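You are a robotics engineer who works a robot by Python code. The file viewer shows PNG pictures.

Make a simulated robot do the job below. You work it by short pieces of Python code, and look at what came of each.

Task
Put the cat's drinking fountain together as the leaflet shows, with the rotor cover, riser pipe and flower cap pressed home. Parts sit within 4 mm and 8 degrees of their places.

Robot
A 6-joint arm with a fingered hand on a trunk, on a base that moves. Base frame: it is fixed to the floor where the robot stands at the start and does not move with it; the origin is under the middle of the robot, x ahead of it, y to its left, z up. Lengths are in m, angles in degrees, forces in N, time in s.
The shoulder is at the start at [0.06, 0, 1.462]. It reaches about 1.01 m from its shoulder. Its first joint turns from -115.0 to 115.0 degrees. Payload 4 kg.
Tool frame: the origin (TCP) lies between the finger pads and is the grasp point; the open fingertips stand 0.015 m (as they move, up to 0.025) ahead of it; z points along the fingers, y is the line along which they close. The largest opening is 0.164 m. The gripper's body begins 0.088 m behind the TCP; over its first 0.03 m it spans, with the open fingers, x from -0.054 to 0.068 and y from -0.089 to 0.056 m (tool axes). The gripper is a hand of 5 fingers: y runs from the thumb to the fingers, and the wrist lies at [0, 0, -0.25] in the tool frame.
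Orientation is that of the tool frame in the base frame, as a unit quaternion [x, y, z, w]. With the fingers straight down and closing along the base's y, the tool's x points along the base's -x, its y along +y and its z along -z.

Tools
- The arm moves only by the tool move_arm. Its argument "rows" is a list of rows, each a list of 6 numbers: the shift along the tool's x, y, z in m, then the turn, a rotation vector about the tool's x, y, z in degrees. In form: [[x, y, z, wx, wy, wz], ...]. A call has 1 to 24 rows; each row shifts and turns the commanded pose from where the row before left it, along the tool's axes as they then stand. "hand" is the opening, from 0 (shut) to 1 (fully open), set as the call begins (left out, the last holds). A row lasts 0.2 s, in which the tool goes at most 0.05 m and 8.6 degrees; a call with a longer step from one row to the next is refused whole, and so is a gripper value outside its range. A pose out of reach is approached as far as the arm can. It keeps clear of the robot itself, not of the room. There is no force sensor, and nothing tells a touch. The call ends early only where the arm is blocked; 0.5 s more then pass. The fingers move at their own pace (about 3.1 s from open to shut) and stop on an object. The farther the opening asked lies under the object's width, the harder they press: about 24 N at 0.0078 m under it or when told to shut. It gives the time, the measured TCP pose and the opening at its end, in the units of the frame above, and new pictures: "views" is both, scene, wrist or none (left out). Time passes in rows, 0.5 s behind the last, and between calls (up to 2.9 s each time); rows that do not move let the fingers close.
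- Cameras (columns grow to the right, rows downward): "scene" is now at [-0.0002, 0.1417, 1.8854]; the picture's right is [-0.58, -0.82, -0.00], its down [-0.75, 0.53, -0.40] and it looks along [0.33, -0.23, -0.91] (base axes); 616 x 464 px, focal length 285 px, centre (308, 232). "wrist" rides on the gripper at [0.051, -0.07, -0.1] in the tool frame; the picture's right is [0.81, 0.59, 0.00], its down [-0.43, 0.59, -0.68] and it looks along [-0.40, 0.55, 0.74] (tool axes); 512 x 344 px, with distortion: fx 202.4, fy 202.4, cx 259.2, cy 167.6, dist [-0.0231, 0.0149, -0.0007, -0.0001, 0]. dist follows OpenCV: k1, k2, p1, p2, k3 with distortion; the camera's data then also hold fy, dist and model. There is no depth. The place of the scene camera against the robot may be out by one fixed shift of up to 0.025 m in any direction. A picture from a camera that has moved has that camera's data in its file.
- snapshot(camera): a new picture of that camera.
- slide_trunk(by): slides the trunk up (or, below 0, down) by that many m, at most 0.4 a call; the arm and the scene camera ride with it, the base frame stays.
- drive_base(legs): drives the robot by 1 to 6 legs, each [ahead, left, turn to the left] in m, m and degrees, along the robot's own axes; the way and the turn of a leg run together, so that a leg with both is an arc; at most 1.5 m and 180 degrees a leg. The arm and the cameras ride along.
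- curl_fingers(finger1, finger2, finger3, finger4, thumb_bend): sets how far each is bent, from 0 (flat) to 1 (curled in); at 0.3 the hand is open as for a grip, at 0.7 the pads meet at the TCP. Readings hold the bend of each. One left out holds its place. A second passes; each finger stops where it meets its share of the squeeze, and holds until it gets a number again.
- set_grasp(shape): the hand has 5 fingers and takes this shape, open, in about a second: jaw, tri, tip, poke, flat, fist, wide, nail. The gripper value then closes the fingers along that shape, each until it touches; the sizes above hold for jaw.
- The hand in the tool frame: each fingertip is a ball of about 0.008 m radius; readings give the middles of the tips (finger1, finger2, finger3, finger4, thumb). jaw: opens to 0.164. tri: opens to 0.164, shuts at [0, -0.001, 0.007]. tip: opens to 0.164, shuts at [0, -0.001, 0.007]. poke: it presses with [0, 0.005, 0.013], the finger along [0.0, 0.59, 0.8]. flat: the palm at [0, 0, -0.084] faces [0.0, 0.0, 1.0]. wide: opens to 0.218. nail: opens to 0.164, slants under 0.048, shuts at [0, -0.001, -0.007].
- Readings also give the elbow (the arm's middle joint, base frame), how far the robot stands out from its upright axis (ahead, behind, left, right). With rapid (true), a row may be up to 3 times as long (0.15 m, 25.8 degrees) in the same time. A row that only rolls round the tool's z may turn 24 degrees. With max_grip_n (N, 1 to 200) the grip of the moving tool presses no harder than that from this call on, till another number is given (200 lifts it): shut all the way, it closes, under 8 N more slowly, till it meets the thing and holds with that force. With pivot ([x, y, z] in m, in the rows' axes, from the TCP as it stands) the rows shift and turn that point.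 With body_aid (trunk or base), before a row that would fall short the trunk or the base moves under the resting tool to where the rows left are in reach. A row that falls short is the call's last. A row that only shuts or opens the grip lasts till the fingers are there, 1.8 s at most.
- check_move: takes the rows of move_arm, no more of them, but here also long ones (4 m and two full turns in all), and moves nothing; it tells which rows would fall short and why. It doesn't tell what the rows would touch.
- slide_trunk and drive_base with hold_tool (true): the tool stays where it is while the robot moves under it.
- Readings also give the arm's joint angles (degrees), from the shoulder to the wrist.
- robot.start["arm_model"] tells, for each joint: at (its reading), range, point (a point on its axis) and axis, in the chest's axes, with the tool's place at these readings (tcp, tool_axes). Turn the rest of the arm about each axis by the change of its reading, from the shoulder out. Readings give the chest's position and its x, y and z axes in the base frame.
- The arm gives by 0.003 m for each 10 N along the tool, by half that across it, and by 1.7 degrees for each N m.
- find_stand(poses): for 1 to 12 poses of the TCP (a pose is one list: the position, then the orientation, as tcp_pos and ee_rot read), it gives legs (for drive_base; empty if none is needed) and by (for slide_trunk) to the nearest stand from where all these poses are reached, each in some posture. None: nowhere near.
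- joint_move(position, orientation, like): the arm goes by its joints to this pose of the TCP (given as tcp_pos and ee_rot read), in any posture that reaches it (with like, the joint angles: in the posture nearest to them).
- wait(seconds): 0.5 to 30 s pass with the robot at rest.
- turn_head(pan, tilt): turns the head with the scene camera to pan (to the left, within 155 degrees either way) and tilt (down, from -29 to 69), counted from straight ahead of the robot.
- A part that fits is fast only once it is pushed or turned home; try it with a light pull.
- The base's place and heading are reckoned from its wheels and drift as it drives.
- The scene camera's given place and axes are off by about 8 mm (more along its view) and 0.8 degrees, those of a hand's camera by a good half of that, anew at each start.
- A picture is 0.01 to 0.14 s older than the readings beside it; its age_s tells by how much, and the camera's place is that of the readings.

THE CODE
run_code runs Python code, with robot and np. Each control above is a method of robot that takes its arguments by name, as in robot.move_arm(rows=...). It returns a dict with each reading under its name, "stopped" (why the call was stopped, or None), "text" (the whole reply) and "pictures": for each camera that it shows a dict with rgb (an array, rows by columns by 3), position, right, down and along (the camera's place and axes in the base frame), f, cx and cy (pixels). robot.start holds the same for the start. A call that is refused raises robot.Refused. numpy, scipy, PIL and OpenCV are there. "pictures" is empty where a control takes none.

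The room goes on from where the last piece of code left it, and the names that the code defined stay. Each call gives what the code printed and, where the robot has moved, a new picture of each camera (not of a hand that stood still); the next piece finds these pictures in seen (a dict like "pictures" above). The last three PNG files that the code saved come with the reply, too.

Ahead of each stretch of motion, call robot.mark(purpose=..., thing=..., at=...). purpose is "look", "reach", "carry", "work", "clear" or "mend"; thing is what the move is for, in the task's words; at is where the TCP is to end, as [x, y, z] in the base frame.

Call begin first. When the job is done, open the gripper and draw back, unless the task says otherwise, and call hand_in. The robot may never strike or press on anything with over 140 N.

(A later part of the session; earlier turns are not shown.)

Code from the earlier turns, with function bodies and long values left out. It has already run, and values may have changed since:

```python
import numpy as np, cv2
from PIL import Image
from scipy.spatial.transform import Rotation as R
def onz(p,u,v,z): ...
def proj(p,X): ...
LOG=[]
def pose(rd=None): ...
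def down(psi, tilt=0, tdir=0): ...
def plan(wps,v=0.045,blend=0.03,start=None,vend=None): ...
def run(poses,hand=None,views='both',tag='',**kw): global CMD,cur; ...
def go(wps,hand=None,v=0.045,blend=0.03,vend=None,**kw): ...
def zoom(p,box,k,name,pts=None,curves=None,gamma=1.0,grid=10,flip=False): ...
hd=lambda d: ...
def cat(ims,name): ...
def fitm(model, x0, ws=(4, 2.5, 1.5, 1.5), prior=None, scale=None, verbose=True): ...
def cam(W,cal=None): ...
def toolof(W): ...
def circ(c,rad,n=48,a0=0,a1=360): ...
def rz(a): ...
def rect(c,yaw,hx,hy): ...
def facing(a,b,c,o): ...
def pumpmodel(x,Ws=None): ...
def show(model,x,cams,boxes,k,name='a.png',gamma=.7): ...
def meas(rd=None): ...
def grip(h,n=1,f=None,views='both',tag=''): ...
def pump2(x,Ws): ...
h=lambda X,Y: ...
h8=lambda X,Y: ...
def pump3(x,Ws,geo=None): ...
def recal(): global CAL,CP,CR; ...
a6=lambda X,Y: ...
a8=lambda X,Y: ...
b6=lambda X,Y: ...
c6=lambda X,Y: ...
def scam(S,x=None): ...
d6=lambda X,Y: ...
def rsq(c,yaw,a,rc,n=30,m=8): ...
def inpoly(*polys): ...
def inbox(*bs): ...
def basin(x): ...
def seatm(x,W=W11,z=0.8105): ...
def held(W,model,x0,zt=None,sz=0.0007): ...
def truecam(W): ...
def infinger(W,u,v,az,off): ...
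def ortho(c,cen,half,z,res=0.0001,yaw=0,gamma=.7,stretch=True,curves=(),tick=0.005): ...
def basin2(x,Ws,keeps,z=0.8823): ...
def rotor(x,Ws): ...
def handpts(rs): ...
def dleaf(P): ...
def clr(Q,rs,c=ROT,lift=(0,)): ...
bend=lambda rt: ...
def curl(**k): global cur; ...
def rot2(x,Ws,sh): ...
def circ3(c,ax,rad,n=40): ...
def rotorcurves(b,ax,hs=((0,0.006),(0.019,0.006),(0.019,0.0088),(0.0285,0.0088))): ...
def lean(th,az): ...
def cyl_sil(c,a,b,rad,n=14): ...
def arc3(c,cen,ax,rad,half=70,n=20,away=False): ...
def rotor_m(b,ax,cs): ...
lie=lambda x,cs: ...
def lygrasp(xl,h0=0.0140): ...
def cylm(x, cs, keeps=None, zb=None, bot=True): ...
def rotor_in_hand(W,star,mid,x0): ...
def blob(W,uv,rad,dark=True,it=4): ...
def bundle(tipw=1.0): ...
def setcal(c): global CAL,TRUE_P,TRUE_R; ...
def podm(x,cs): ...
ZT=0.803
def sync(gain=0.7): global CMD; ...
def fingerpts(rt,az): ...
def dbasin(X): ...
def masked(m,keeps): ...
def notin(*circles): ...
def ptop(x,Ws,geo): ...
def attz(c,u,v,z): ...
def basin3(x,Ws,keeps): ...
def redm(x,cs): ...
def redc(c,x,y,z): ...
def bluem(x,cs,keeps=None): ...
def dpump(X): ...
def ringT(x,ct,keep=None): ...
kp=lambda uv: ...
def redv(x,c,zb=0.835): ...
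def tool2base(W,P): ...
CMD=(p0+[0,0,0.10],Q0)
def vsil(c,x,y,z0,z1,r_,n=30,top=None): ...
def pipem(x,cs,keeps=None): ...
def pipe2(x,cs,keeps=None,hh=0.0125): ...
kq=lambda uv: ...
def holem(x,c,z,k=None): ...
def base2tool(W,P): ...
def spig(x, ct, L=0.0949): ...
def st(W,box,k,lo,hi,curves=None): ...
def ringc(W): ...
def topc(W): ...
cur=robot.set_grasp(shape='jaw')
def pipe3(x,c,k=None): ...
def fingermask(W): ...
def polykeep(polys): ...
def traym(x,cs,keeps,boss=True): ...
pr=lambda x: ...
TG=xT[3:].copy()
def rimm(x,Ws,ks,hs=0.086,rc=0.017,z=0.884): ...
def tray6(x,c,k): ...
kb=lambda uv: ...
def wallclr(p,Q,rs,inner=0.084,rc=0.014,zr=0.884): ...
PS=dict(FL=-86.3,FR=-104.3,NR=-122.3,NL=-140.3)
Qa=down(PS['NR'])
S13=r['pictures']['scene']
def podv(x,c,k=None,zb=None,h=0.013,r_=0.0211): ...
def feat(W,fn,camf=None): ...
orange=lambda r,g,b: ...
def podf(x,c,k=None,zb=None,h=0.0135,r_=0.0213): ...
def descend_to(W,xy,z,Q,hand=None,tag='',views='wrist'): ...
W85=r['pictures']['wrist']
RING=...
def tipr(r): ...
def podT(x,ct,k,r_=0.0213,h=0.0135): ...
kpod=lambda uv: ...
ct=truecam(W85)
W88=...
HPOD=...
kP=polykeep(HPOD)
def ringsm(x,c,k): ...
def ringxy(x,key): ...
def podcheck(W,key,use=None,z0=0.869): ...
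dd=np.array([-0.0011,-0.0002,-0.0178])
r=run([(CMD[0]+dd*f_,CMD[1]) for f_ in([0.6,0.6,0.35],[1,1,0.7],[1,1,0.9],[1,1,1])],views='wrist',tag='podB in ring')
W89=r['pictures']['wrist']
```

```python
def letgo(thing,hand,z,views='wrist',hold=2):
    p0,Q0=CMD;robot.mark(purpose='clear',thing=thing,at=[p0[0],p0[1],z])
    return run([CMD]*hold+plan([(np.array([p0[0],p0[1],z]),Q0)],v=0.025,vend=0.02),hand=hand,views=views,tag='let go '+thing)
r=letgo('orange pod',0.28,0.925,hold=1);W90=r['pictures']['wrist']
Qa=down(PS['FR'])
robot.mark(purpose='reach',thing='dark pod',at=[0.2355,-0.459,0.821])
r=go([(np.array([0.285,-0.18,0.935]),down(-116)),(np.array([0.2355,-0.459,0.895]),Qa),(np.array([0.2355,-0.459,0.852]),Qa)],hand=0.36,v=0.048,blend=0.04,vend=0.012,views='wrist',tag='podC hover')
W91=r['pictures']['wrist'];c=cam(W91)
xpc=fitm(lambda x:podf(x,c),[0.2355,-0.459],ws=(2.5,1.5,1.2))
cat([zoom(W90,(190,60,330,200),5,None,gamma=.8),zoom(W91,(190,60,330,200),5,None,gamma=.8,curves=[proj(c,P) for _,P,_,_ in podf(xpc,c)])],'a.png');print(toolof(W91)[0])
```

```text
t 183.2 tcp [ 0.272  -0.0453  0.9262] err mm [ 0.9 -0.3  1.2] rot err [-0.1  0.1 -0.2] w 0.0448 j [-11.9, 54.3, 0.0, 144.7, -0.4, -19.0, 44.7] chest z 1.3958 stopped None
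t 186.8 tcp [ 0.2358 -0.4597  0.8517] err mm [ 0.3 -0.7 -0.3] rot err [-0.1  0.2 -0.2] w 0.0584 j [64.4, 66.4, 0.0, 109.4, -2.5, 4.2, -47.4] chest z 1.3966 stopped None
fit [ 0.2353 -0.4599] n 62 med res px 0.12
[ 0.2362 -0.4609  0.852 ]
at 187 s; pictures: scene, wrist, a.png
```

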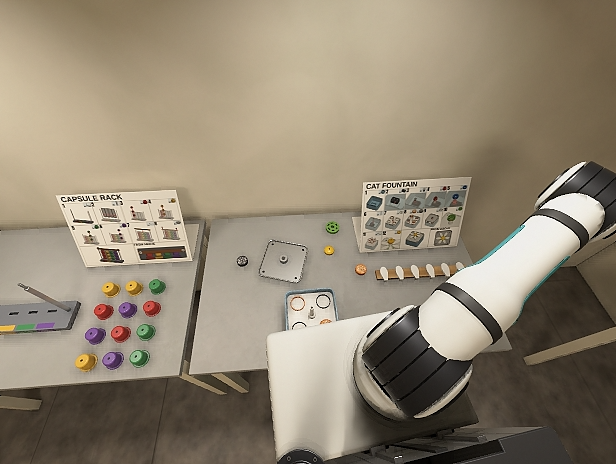

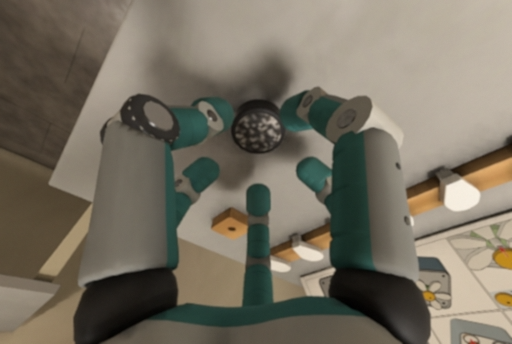

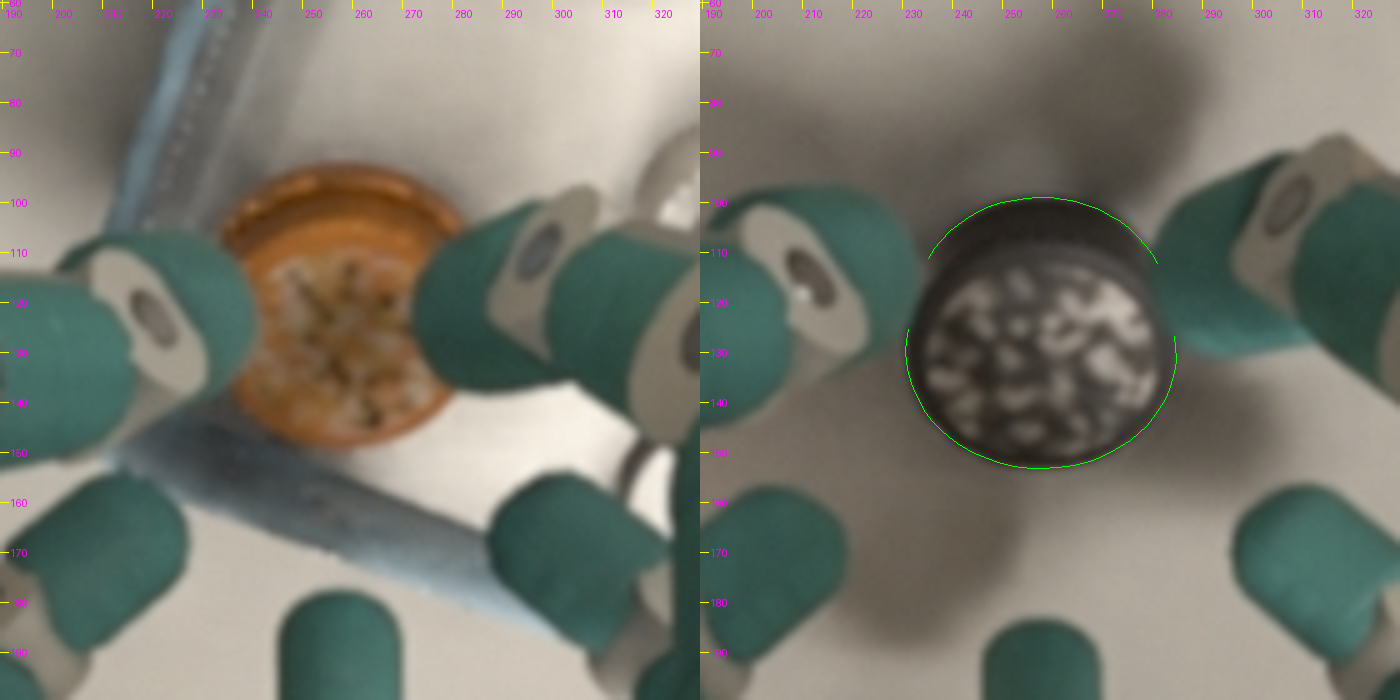

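```python
def podfetch(Wh,xy,key,thing,via,Q):
    r=descend_to(Wh,xy,0.8213,Q,hand=0.32,tag='pod down',views='none')
    r=grip(0.21,1,9,views='wrist',tag='grip pod');Wg=r['pictures']['wrist'];zg=0.5*(pose()[0][2]+toolof(Wg)[0][2])
    if abs(tipr(r)-0.0275)>0.0015: print('odd grip');return Wg,None,zg
    robot.mark(purpose='carry',thing=thing,at=[RING[key][0],RING[key][1],0.89])
    ph=RING[key]+[0,0,0.908]
    r=go([(CMD[0]+[0,0,0.05],Q)]+[(np.array(v),Q) for v in via]+[(ph+[0,0,0.022],Q),(ph,Q)],v=0.042,blend=0.04,vend=0.007,views='wrist',tag='pod over ring')
    W=r['pictures']['wrist'];print(tipr(r),toolof(W)[0],'zg',zg);return Wg,W,zg
W92,W93,zg=podfetch(W91,xpc,'FR','dark pod',[[0.275,-0.36,0.925],[0.35,-0.15,0.932]],Qa)
d,y,xp_=podcheck(W93,'FR',use=['FL','FR','NL'],z0=0.8685)
```

```text
t 188.0 tcp [ 0.2358 -0.4573  0.8217] err mm [1.2 0.7 0.2] rot err [-0.1  0.2 -0.2] w 0.0531 j [64.3, 71.1, 0.0, 106.0, -3.5, 2.9, -46.3] chest z 1.3966 stopped None
t 189.1 tcp [ 0.2357 -0.4573  0.8218] err mm [1.1 0.7 0.3] rot err [-0.1  0.2 -0.2] w 0.041 j [64.4, 71.1, 0.0, 106.0, -3.5, 2.9, -46.4] chest z 1.3966 stopped None
bend [0.61, 0.61, 0.61, 0.61, 0.6] tips r [27.3 26.8 26.7 26.  28.6] z [6.  6.5 6.1 5.9 6.2]
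t 193.2 tcp [ 0.3606 -0.0547  0.9089] err mm [ 0.2 -1.3  0.9] rot err [-0.1  0.2 -0.2] w 0.0412 j [-7.0, 55.4, 0.0, 131.6, 0.5, -6.8, 20.9] chest z 1.3973 stopped None
0.02699446747226648 [ 0.3609 -0.0548  0.9086] zg 0.8218030217580982
fit [ 0.3209 -0.0064  0.8691 -5.3885] n 112 med res px 0.22
fit [ 0.0013 -0.0014  0.0038] n 54 med res px 0.18
ring [ 0.3609 -0.0546  0.8691] pod bottom [ 0.3598 -0.0532  0.8913] d [  1.   -1.5 -22.3]
at 193 s; pictures: scene, wrist, a.png
```

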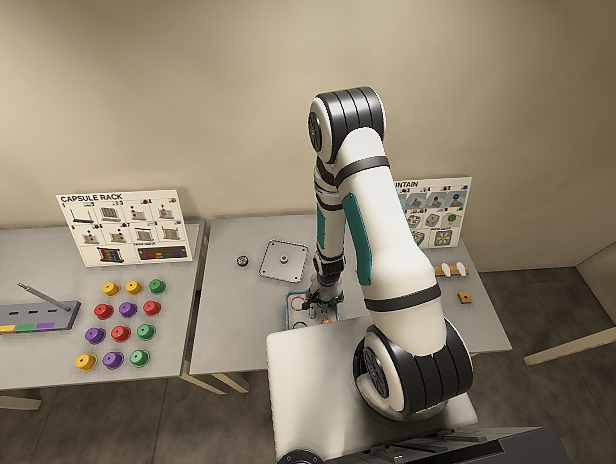

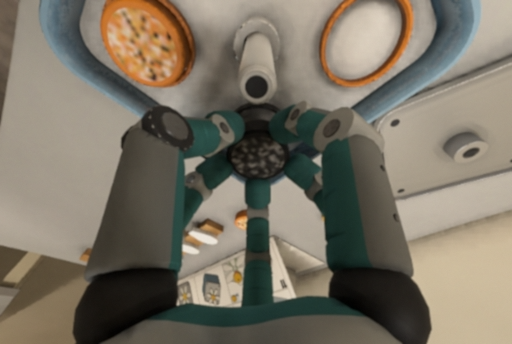

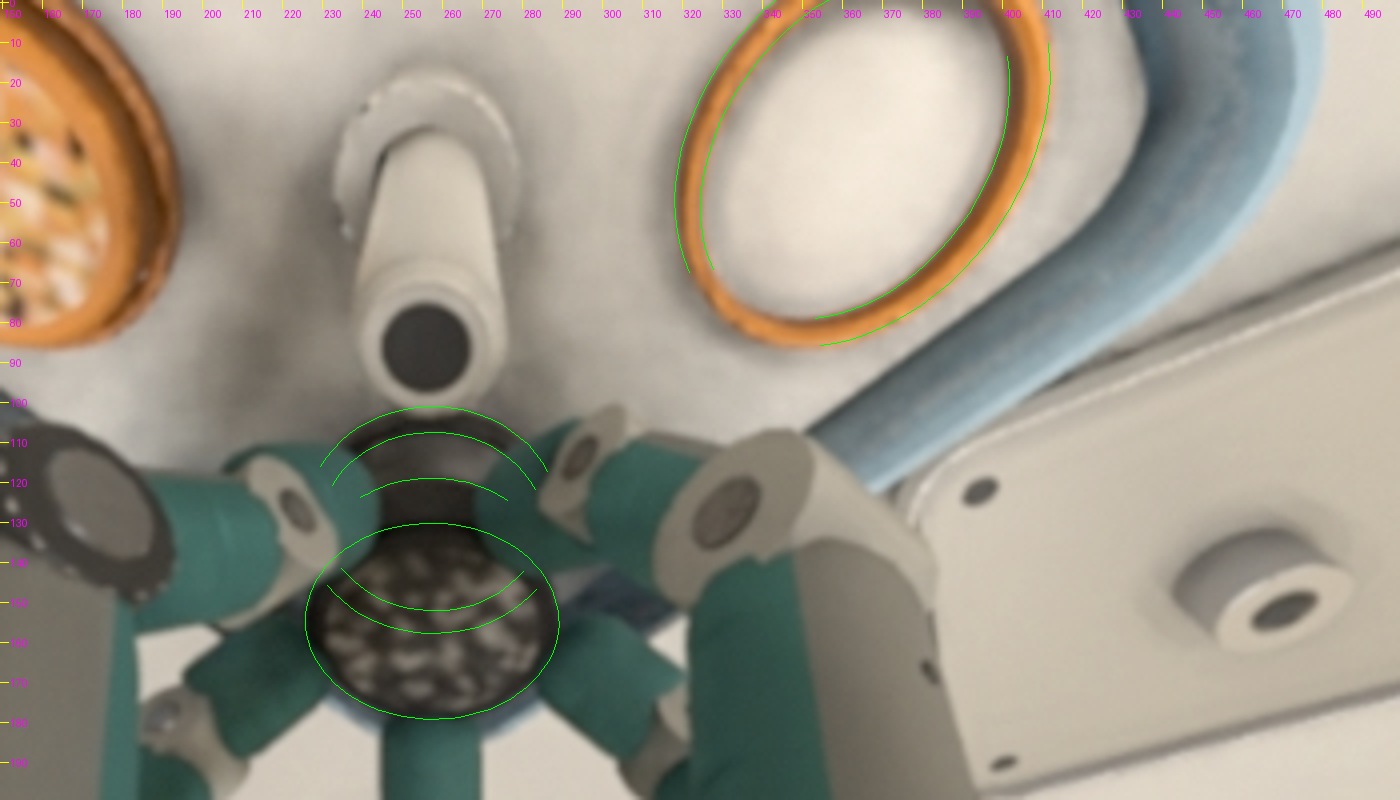

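```python
def podset(dd,thing):
    dd=np.array(dd)
    r=run([(CMD[0]+dd*f_,CMD[1]) for f_ in([0.6,0.6,0.35],[1,1,0.7],[1,1,0.9],[1,1,1])],views='wrist',tag='pod in ring')
    W=r['pictures']['wrist'];print(toolof(W)[0],tipr(r));return W
z0_=pose()[0][2]
W94=podset([0,0.0002,-0.0185],'dark pod')
if pose()[0][2]<z0_-0.017:
    r=letgo('dark pod',0.28,0.925,hold=1);W95=r['pictures']['wrist']
    Qa=down(PS['FL'])
    robot.mark(purpose='reach',thing='orange pod',at=[0.483,-0.239,0.821])
    r=go([(np.array([0.40,-0.13,0.935]),down(-98)),(np.array([0.483,-0.239,0.895]),Qa),(np.array([0.483,-0.239,0.852]),Qa)],hand=0.36,v=0.045,blend=0.04,vend=0.012,views='wrist',tag='podA hover')
    W96=r['pictures']['wrist'];c=cam(W96)
    xpa=fitm(lambda x:podf(x,cam(feat(W96,orange)) if 0 else c),[0.483,-0.239],ws=(4,2.5,1.5,1.2))
    cat([zoom(W94,(190,60,330,200),4,None,gamma=.8),zoom(W95,(190,60,330,200),4,None,gamma=.8),zoom(W96,(190,60,330,200),4,None,gamma=.8,curves=[proj(c,P) for _,P,_,_ in podf(xpa,c)])],'a.png');print(toolof(W96)[0])
```

```text
t 194.5 tcp [ 0.3604 -0.0542  0.8906] err mm [-0.  -1.   1.1] rot err [-0.1  0.2 -0.2] w 0.0412 j [-7.0, 58.8, 0.0, 129.5, 0.6, -8.1, 20.9] chest z 1.3972 stopped None
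[ 0.3606 -0.0526  0.8913] 0.027186696333678283
t 196.1 tcp [ 0.3611 -0.0536  0.9257] err mm [ 0.7 -0.4  0.7] rot err [-0.2  0.1 -0.2] w 0.0465 j [-7.0, 52.3, 0.0, 133.3, 0.8, -5.5, 20.7] chest z 1.3972 stopped None
t 198.8 tcp [ 0.4844 -0.2404  0.8534] err mm [ 1.4 -1.4  1.4] rot err [-0.2  0.2 -0.3] w 0.06 j [19.2, 67.5, 0.0, 102.8, -1.1, 9.5, -21.6] chest z 1.3963 stopped None
fit [ 0.4841 -0.2413] n 64 med res px 0.31
[ 0.4827 -0.2401  0.8526]
at 199 s; pictures: scene, wrist, a.png
```

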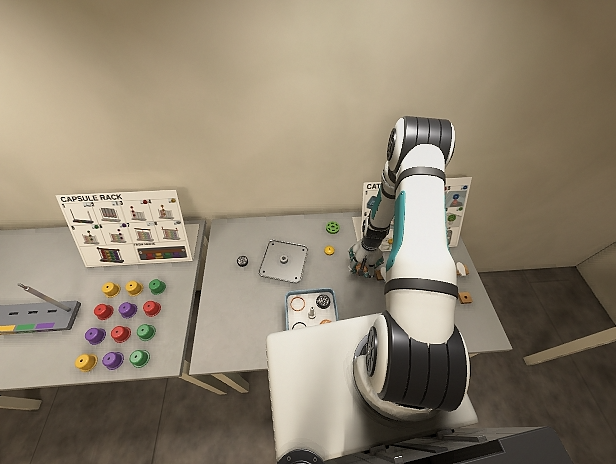

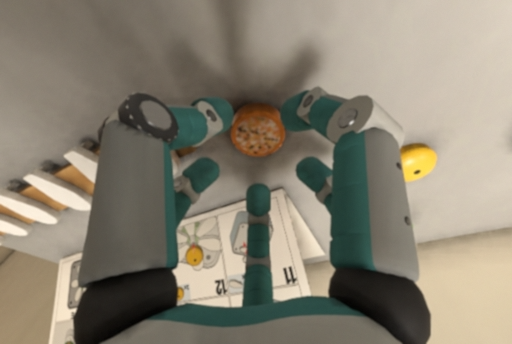

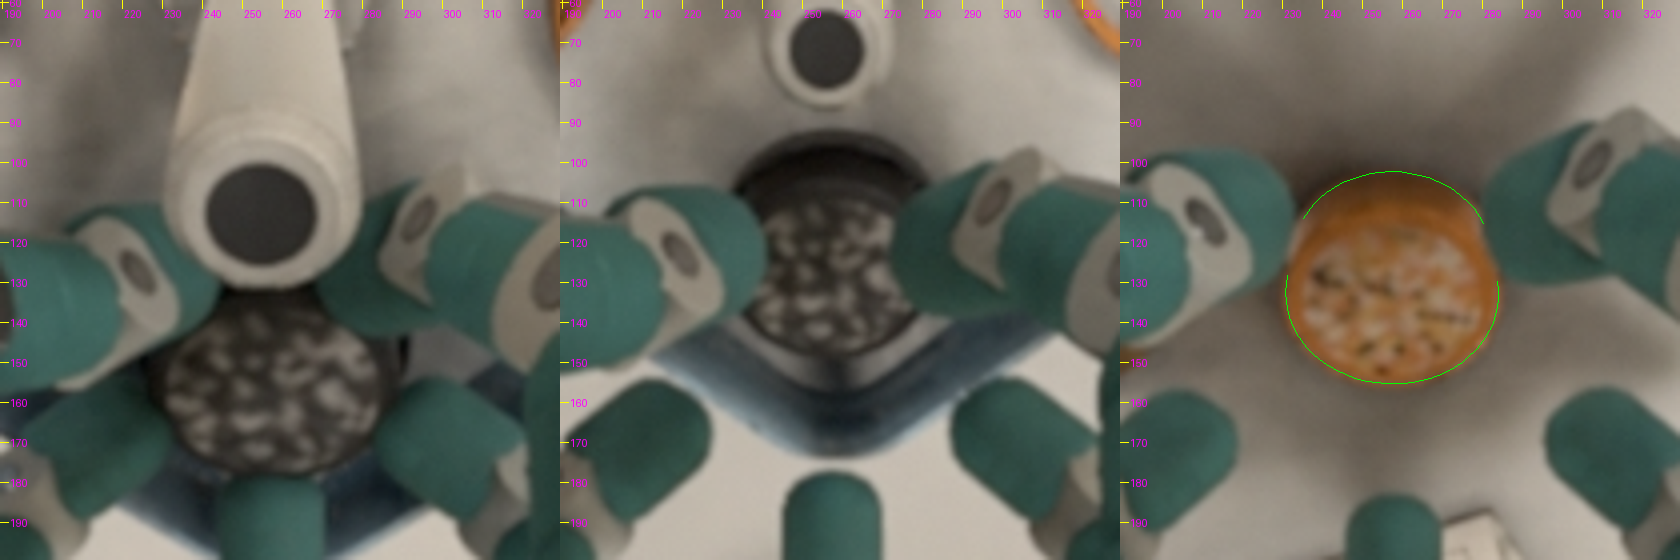

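```python
W97,W98,zg=podfetch(W96,xpa,'FL','orange pod',[[0.465,-0.17,0.925],[0.41,-0.01,0.932]],Qa)
d,y,xp_=podcheck(W98,'FL',use=['FL','NL'],z0=0.8685)
```

```text
t 200.1 tcp [ 0.4842 -0.2411  0.8212] err mm [-0.1 -0.9  0.9] rot err [-0.2  0.2 -0.3] w 0.0528 j [19.3, 72.6, 0.0, 98.6, -1.1, 8.7, -21.7] chest z 1.3963 stopped None
t 201.2 tcp [ 0.4841 -0.2409  0.8211] err mm [-0.2 -0.7  0.8] rot err [-0.2  0.2 -0.3] w 0.0405 j [19.2, 72.6, 0.0, 98.6, -1.1, 8.7, -21.6] chest z 1.3962 stopped None
bend [0.61, 0.61, 0.61, 0.61, 0.6] tips r [27.1 27.8 27.3 26.5 27.1] z [5.1 5.7 5.6 5.5 7.4]
t 204.7 tcp [0.3693 0.034  0.9096] err mm [ 0.3 -0.8  1.6] rot err [-0.3  0.2 -0.2] w 0.0418 j [-22.1, 55.4, 0.0, 127.2, 3.5, -2.6, 15.2] chest z 1.3979 stopped None
0.027006759323092246 [0.3692 0.0335 0.9079] zg 0.821208799619698
fit [ 0.3198 -0.0052  0.8684 -5.5007] n 81 med res px 0.19
fit [ 0.0014 -0.001   0.0018] n 54 med res px 0.1
ring [0.3681 0.0346 0.8684] pod bottom [0.3681 0.0348 0.8926] d [  0.1  -0.1 -24.2]
at 205 s; pictures: scene, wrist, a.png
```

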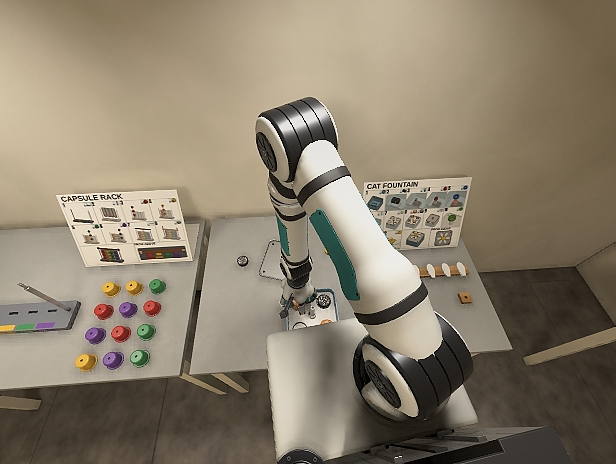

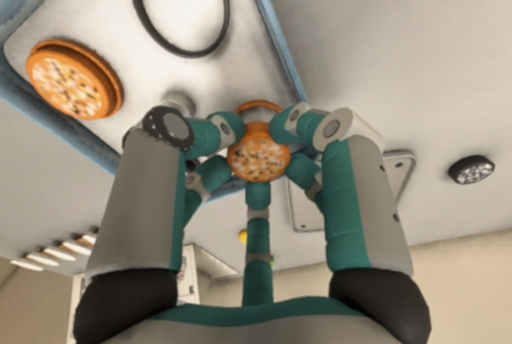

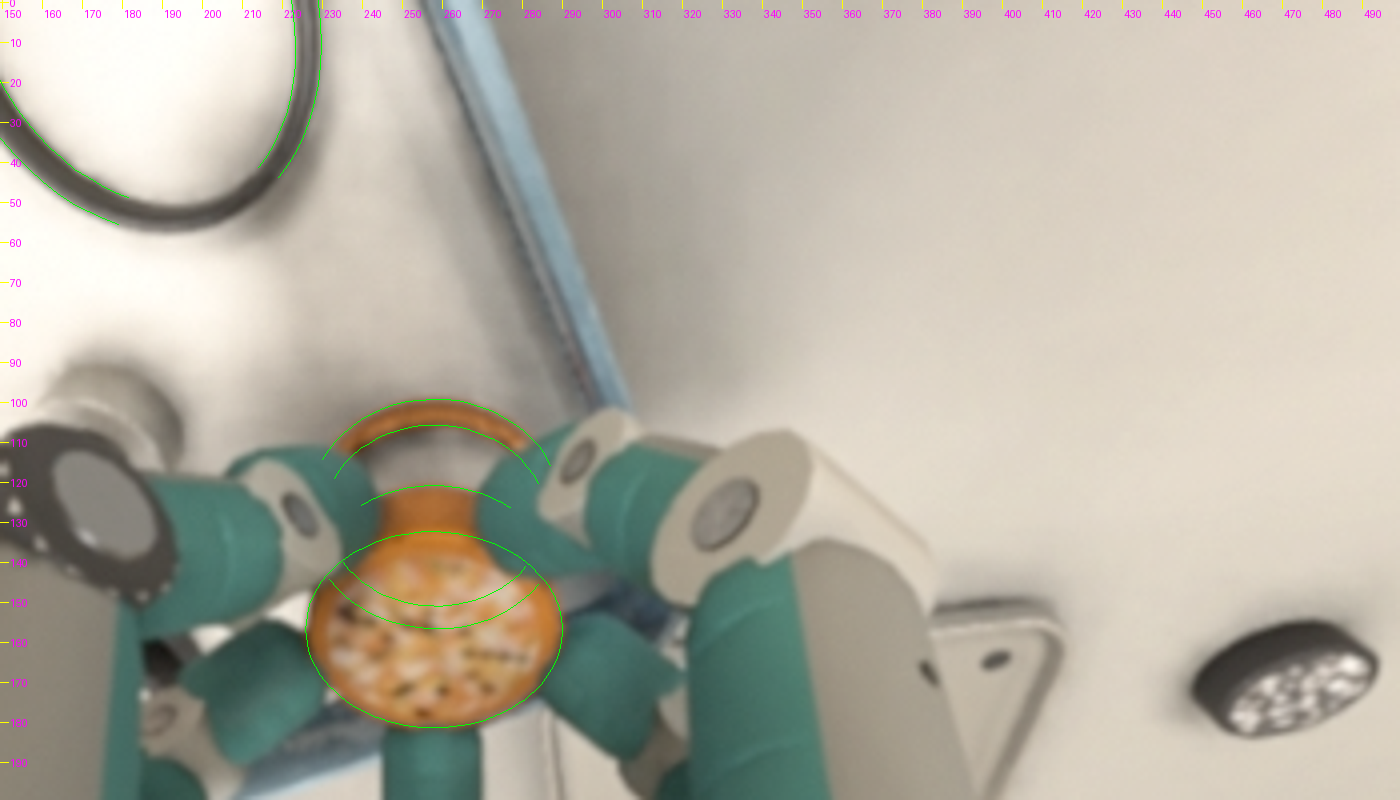

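```python
z0_=pose()[0][2]
c=cam(W98);xpd=fitm(lambda x:podf(x,c),onz(c,471,170,ZT+0.007)[:2],ws=(3,2,1.5))
W99=podset([-0.0008,0.0008,-0.0192],'orange pod')
if pose()[0][2]<z0_-0.0175:
    r=letgo('orange pod',0.28,0.925,hold=1);W100=r['pictures']['wrist']
    PS['NL']=-68.3;Qa=down(PS['NL'])
    robot.mark(purpose='reach',thing='dark pod',at=[xpd[0],xpd[1],0.821])
    r=go([(np.array([0.45,0.10,0.935]),down(-80)),(np.array([xpd[0],xpd[1],0.895]),Qa),(np.array([xpd[0],xpd[1],0.852]),Qa)],hand=0.36,v=0.048,blend=0.04,vend=0.012,views='wrist',tag='podD hover')
    W101=r['pictures']['wrist'];c=cam(W101)
    xpd=fitm(lambda x:podf(x,c),xpd,ws=(4,2.5,1.5,1.2))
    cat([zoom(W99,(190,60,330,200),4,None,gamma=.8),zoom(W100,(190,60,330,200),4,None,gamma=.8),zoom(W101,(190,60,330,200),4,None,gamma=.8,curves=[proj(c,P) for _,P,_,_ in podf(xpd,c)])],'a.png');print(toolof(W101)[0])
```

```text
fit [0.6047 0.2197] n 64 med res px 0.15
t 205.8 tcp [0.3697 0.0361 0.8893] err mm [1.5 0.5 0.5] rot err [-0.3  0.2 -0.3] w 0.0419 j [-22.4, 58.9, 0.0, 125.2, 2.3, -4.1, 16.6] chest z 1.3979 stopped None
[0.3685 0.0363 0.8885] 0.02717800760133777
t 207.4 tcp [0.3684 0.0354 0.9248] err mm [ 0.2 -0.2 -0.2] rot err [-0.2  0.2 -0.3] w 0.0451 j [-22.3, 52.5, 0.0, 128.9, 4.4, -1.3, 14.4] chest z 1.3978 stopped None
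t 209.8 tcp [0.6071 0.2203 0.8517] err mm [ 2.4  0.6 -0.3] rot err [ 0.   0.3 -0.1] w 0.0586 j [-29.6, 82.1, 0.0, 61.5, 0.2, 36.3, 7.7] chest z 1.396 stopped None
fit [0.6059 0.2195] n 53 med res px 0.38
[0.608  0.2198 0.8516]
at 210 s; pictures: scene, wrist, a.png
```

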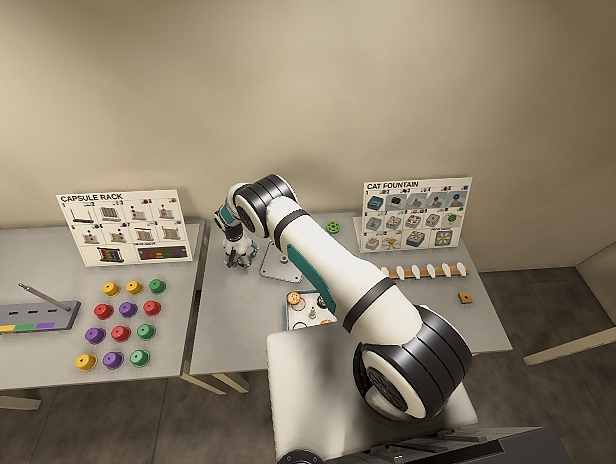

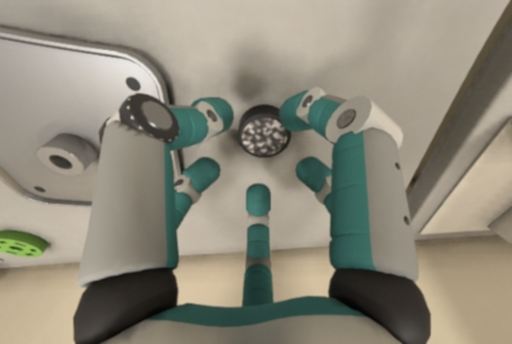

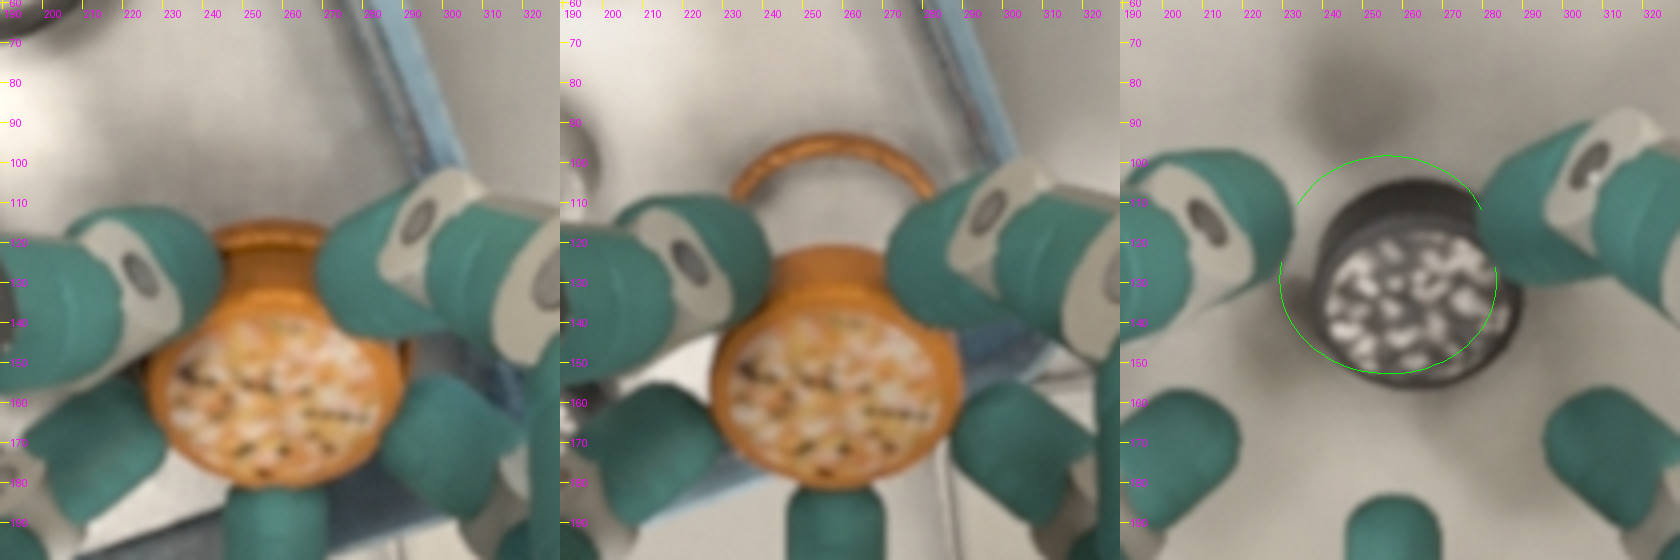

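```python
S14=seen['scene']
sc=scam(S14)
cat([zoom(S14,(275,280,345,335),12,None,gamma=.9),zoom(S13,(275,280,345,335),12,None,gamma=.9)],'a.png')
for t,rd in LOG[-6:]: print(t,rd['width'],np.round(np.linalg.norm(np.array(rd['fingertips'])[:,:2],axis=1)*1000,1),rd['time'])
```

```text
pod down 0.0528 [34.1 33.5 34.  34.5 34.8] 200.1
grip pod 0.0405 [27.1 27.8 27.3 26.5 27.1] 201.2
pod over ring 0.0418 [26.3 27.8 27.3 27.  26.6] 204.7
pod in ring 0.0419 [27.2 27.8 27.3 27.  26.6] 205.8
let go orange pod 0.0451 [28.1 30.8 30.1 28.7 29.2] 207.4
podD hover 0.0586 [38.5 37.4 37.6 36.6 38. ] 209.8
at 210 s; pictures: a.png
```

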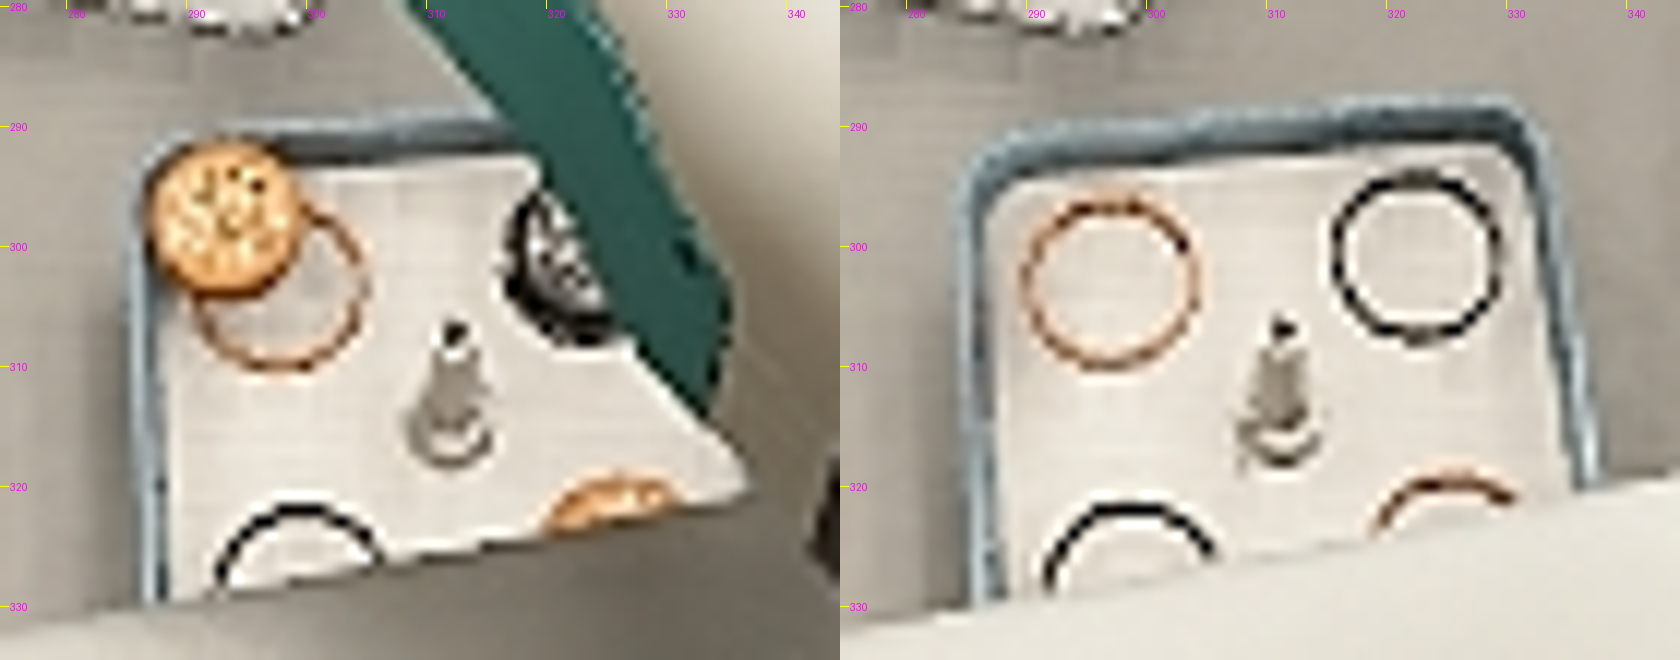

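```python
c=cam(W101)
kd=lambda uv:~((uv[:,0]>277)&(uv[:,1]<132))
xpd=fitm(lambda x:podf(x,c,kd),onz(c,264,130,ZT+0.007)[:2],ws=(3,2,1.5,1.2))
zoom(W101,(200,80,320,180),6,'b.png',gamma=.8,curves=[proj(c,P) for _,P,_,_ in podf(xpd,c)])
print(proj(c,np.array([[xpd[0],xpd[1],ZT+0.007]])))
uvc=proj(c,np.array([[xpd[0],xpd[1],ZT+0.007]]))[0]
if np.hypot(uvc[0]-264,uvc[1]-130)<2.5:
    W102,W103,zg=podfetch(W101,xpd,'NL','dark pod',[[0.53,0.19,0.925],[0.31,0.11,0.932]],Qa)
    d,y,xp_=podcheck(W103,'NL',use=['NL','NR'],z0=0.8685)
```

```text
fit [0.6119 0.2237] n 55 med res px 0.09
[[263.5131 132.4068]]
t 211.1 tcp [0.6111 0.223  0.822 ] err mm [ 2.5 -0.7  0.3] rot err [ 0.   0.3 -0.1] w 0.052 j [-29.7, 87.9, 0.0, 54.6, 0.2, 37.4, 7.8] chest z 1.396 stopped None
t 212.2 tcp [0.611 0.223 0.822] err mm [ 2.4 -0.7  0.3] rot err [ 0.   0.3 -0.1] w 0.0397 j [-29.7, 87.9, 0.0, 54.6, 0.2, 37.4, 7.8] chest z 1.3959 stopped None
bend [0.62, 0.61, 0.6, 0.61, 0.61] tips r [26.3 27.6 27.4 27.6 26.4] z [4.3 6.2 5.1 6.1 6.5]
t 215.5 tcp [0.2823 0.043  0.9088] err mm [ 1.5 -0.4  0.8] rot err [ 0.   0.3 -0.1] w 0.0396 j [-30.9, 56.2, 0.0, 137.5, -0.6, -13.7, 9.8] chest z 1.3972 stopped None
0.02675244191578243 [0.2804 0.0431 0.9079] zg 0.8218538255957004
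fit [ 0.3223 -0.0047  0.8684 -5.55  ] n 26 med res px 0.17
fit [-0.0002  0.0003  0.0057] n 54 med res px 0.07
ring [0.2825 0.0437 0.8684] pod bottom [0.2807 0.0431 0.8887] d [  1.8   0.6 -20.3]
at 215 s; pictures: scene, wrist, b.png, a.png
```

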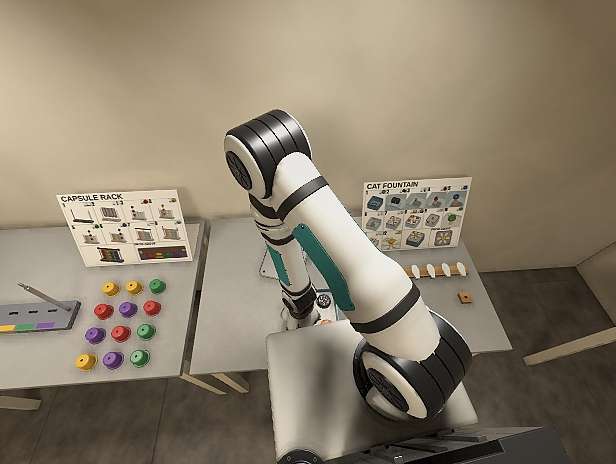

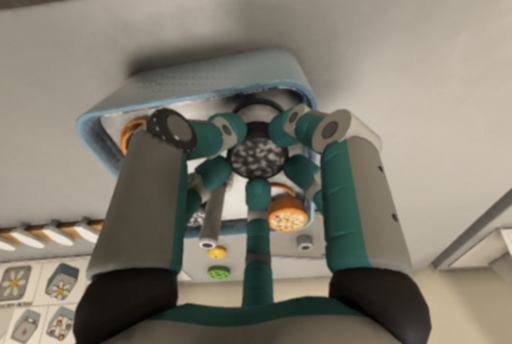

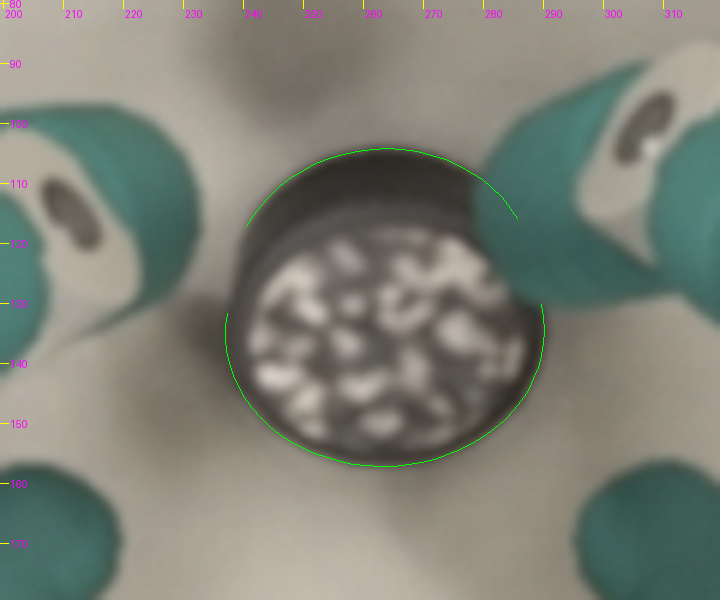

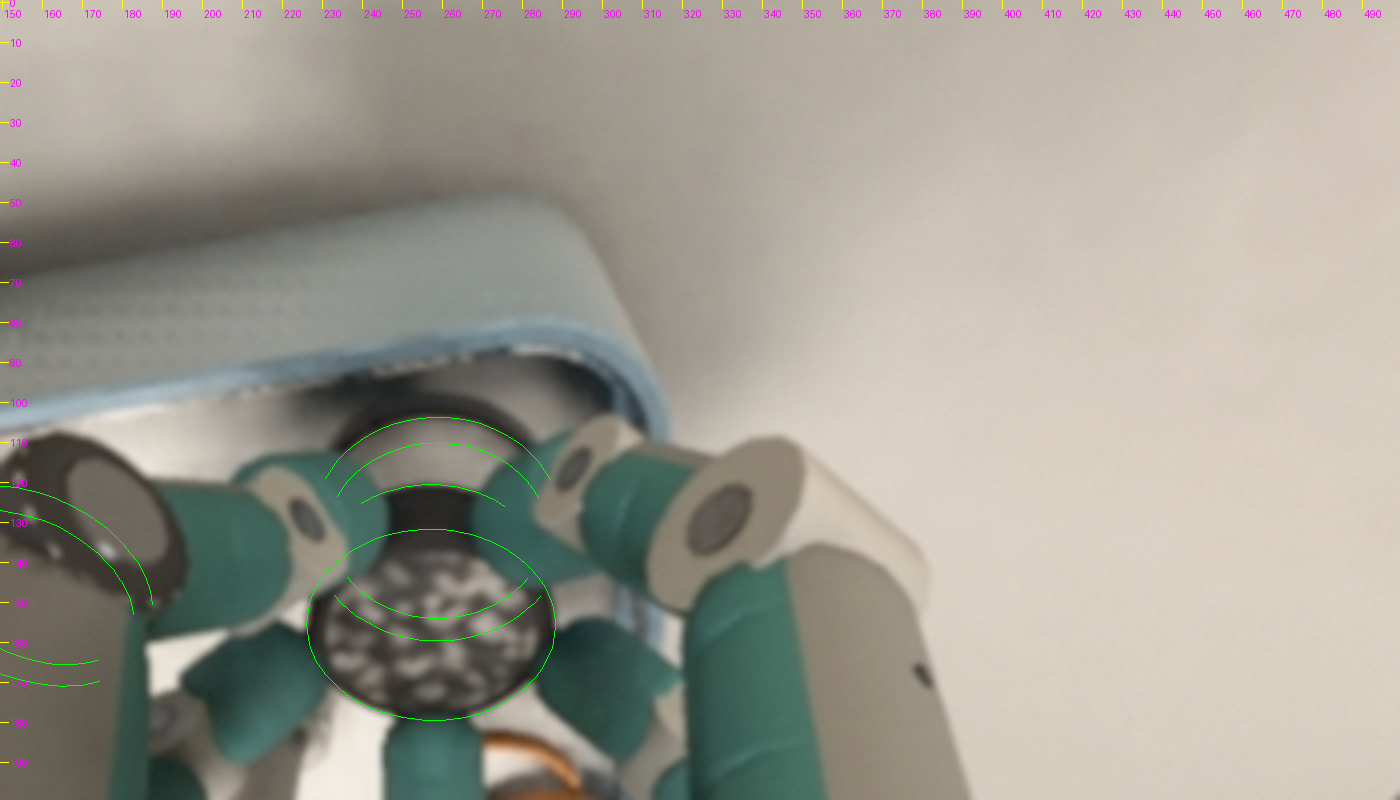

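```python
c=cam(W103)
def arcm(x,c):
    C=np.array([x[0],x[1],0.8685]);a=hd(c['position']-C);Ro,Ri,hr=TG[4:7]
    return [(c,circ(C+[0,0,hr],Ri,30,a-50,a+50),None,None)]
g0_=onz(c,258,105.5,0.8728);dirv=(c['position']-g0_)[:2];dirv/=np.linalg.norm(dirv);g1=g0_[:2]-dirv*0.0222
xa=fitm(lambda x:arcm(x,c),g1,ws=(2,1.5,1.2))
def podtop(x,c,k=None):
    Rr=R.from_rotvec([np.radians(x[3]),np.radians(x[4]),0]);C=np.array(x[:3]);a=hd(c['position']-C)
    return [(c,C+Rr.apply(circ([0,0,0],0.0213,40,a+70,a+290)),None,k),(c,C+Rr.apply(circ([0,0,-0.0135],0.0213,24,a-60,a+60)),None,k)]
cat([zoom(W103,(215,80,305,140),8,None,gamma=.7,curves=[proj(c,P) for _,P,_,_ in arcm(xa,c)]),zoom(W103,(250,170,330,250),8,None,gamma=.8,curves=[proj(c,circ(RING['FL']+[0,0,0.8728],0.0222))])],'a.png')
```

```text
fit [0.2777 0.0443] n 29 med res px 0.04
at 215 s; pictures: a.png
```

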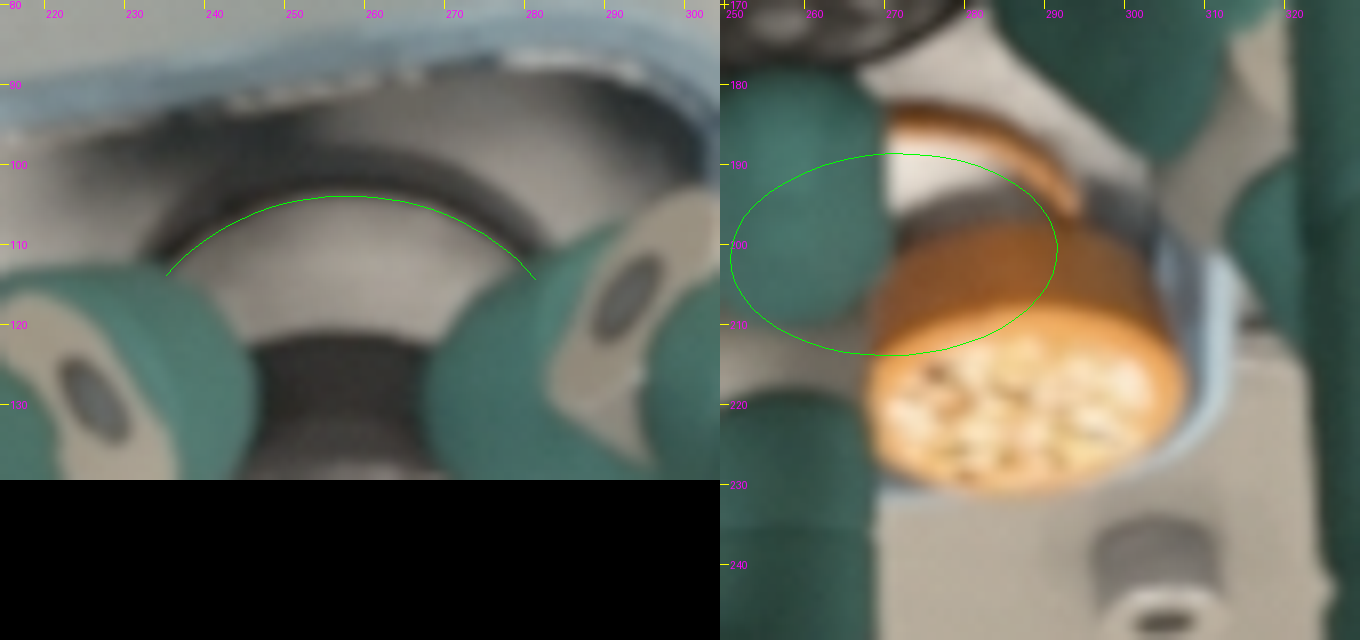

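```python
z0_=pose()[0][2]
W104=podset([-0.0024,0.0009,-0.0183],'dark pod');print(cur['fingertips'])
c=cam(W104)
xa2=fitm(lambda x:[(c,circ([x[0],x[1],0.8728],0.0222,30,hd(c['position']-[x[0],x[1],0])-50,hd(c['position']-[x[0],x[1],0])+50),None,lambda uv:(uv[:,0]>271)&(uv[:,0]<295))],RING['FL'][:2],ws=(4,2,1.2))
cat([zoom(W104,(205,85,325,250),5,None,gamma=.7),zoom(W89,(205,85,325,250),5,None,gamma=.7)],'a.png')
```

```text
t 216.8 tcp [0.2787 0.0443 0.8897] err mm [0.3 0.  0. ] rot err [ 0.   0.3 -0.1] w 0.0394 j [-31.4, 59.8, 0.0, 135.5, -0.5, -15.3, 10.2] chest z 1.3971 stopped None
[0.2795 0.0449 0.8901] 0.02675244191578243
[[0.0242, -0.0072, 0.0043], [0.0167, 0.022, 0.0062], [-0.0158, 0.0224, 0.0051], [-0.0263, -0.0083, 0.0061], [0.0004, -0.0259, 0.0065]]
fit [0.3671 0.0359] n 15 med res px 0.26
at 217 s; pictures: scene, wrist, a.png
```

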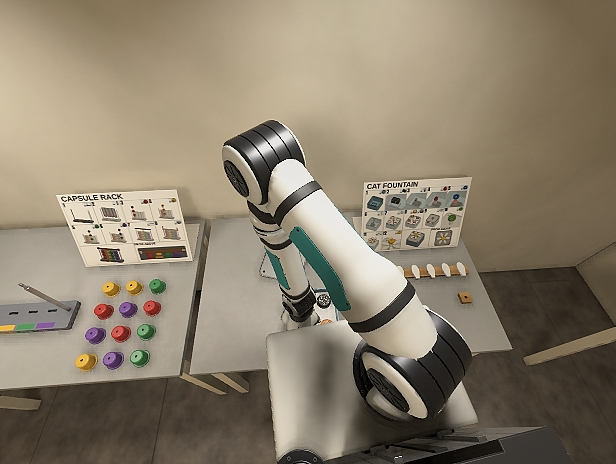

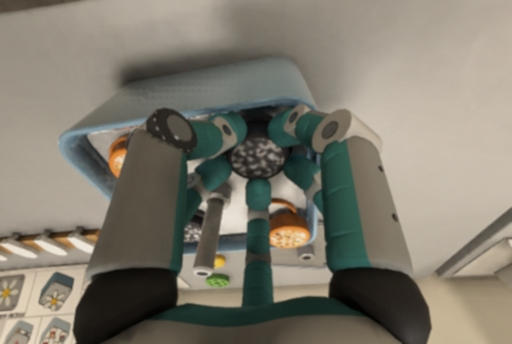

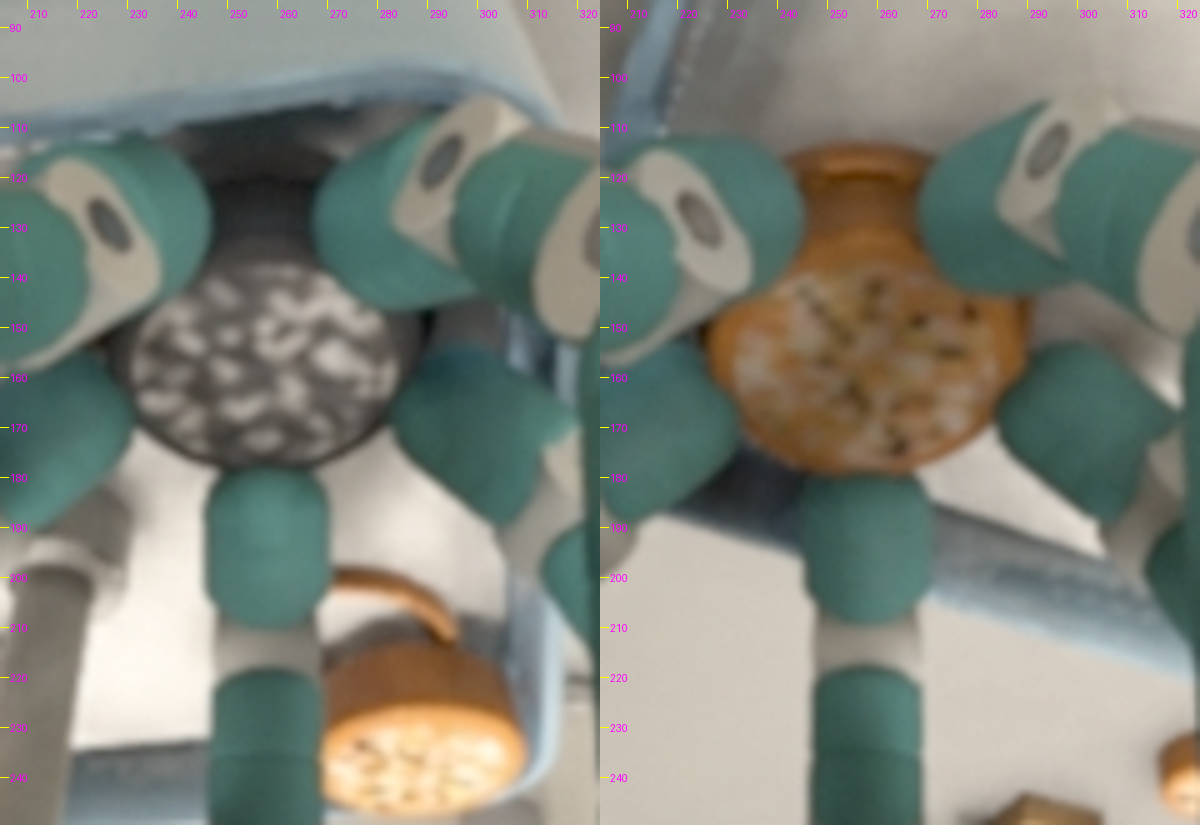

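```python
r=letgo('dark pod',0.305,0.935,hold=2);W105=r['pictures']['wrist'];print(tipr(r))
def podtilt(x,c,k=None):
    Rr=R.from_rotvec([np.radians(x[3]),np.radians(x[4]),0]);C=np.array(x[:3]);a=hd(c['position']-C)
    return [(c,C+Rr.apply(circ([0,0,0],0.0213,60)),None,k),(c,C+Rr.apply(circ([0,0,-0.0135],0.0213,24,a-70,a+70)),None,k)]
cs=[cam(W103),cam(W104),cam(W105)];kk3=lambda uv:uv[:,0]>272
g0_=onz(cs[0],287.5,219.5,0.886);print(g0_)
xo1=fitm(lambda x:sum([podtilt(x,c_,kk3) for c_ in cs[:1]],[]),[g0_[0],g0_[1],0.886,0,0],ws=(2,1.5,1.2),prior=lambda x:np.array([(x[2]-0.886)*2000]))
cat([zoom(W103,(250,170,330,250),7,None,gamma=.8,curves=[proj(cs[0],P) for _,P,_,_ in podtilt(xo1,cs[0])]),zoom(W105,(200,70,330,230),4,None,gamma=.8,curves=[proj(cs[2],P) for _,P,_,_ in podtilt(xo1,cs[2])])],'a.png')
```

```text
t 219.1 tcp [0.2796 0.0442 0.9351] err mm [ 1.2 -0.1  0.1] rot err [ 0.1  0.1 -0.1] w 0.0499 j [-31.4, 50.7, 0.0, 140.7, -0.7, -11.5, 10.4] chest z 1.3971 stopped None
0.032729066062149925
[0.3863 0.0486 0.886 ]
fit [ 0.3872  0.0484  0.8861 -0.4157 -2.0833] n 67 med res px 0.15
at 219 s; pictures: scene, wrist, a.png
```

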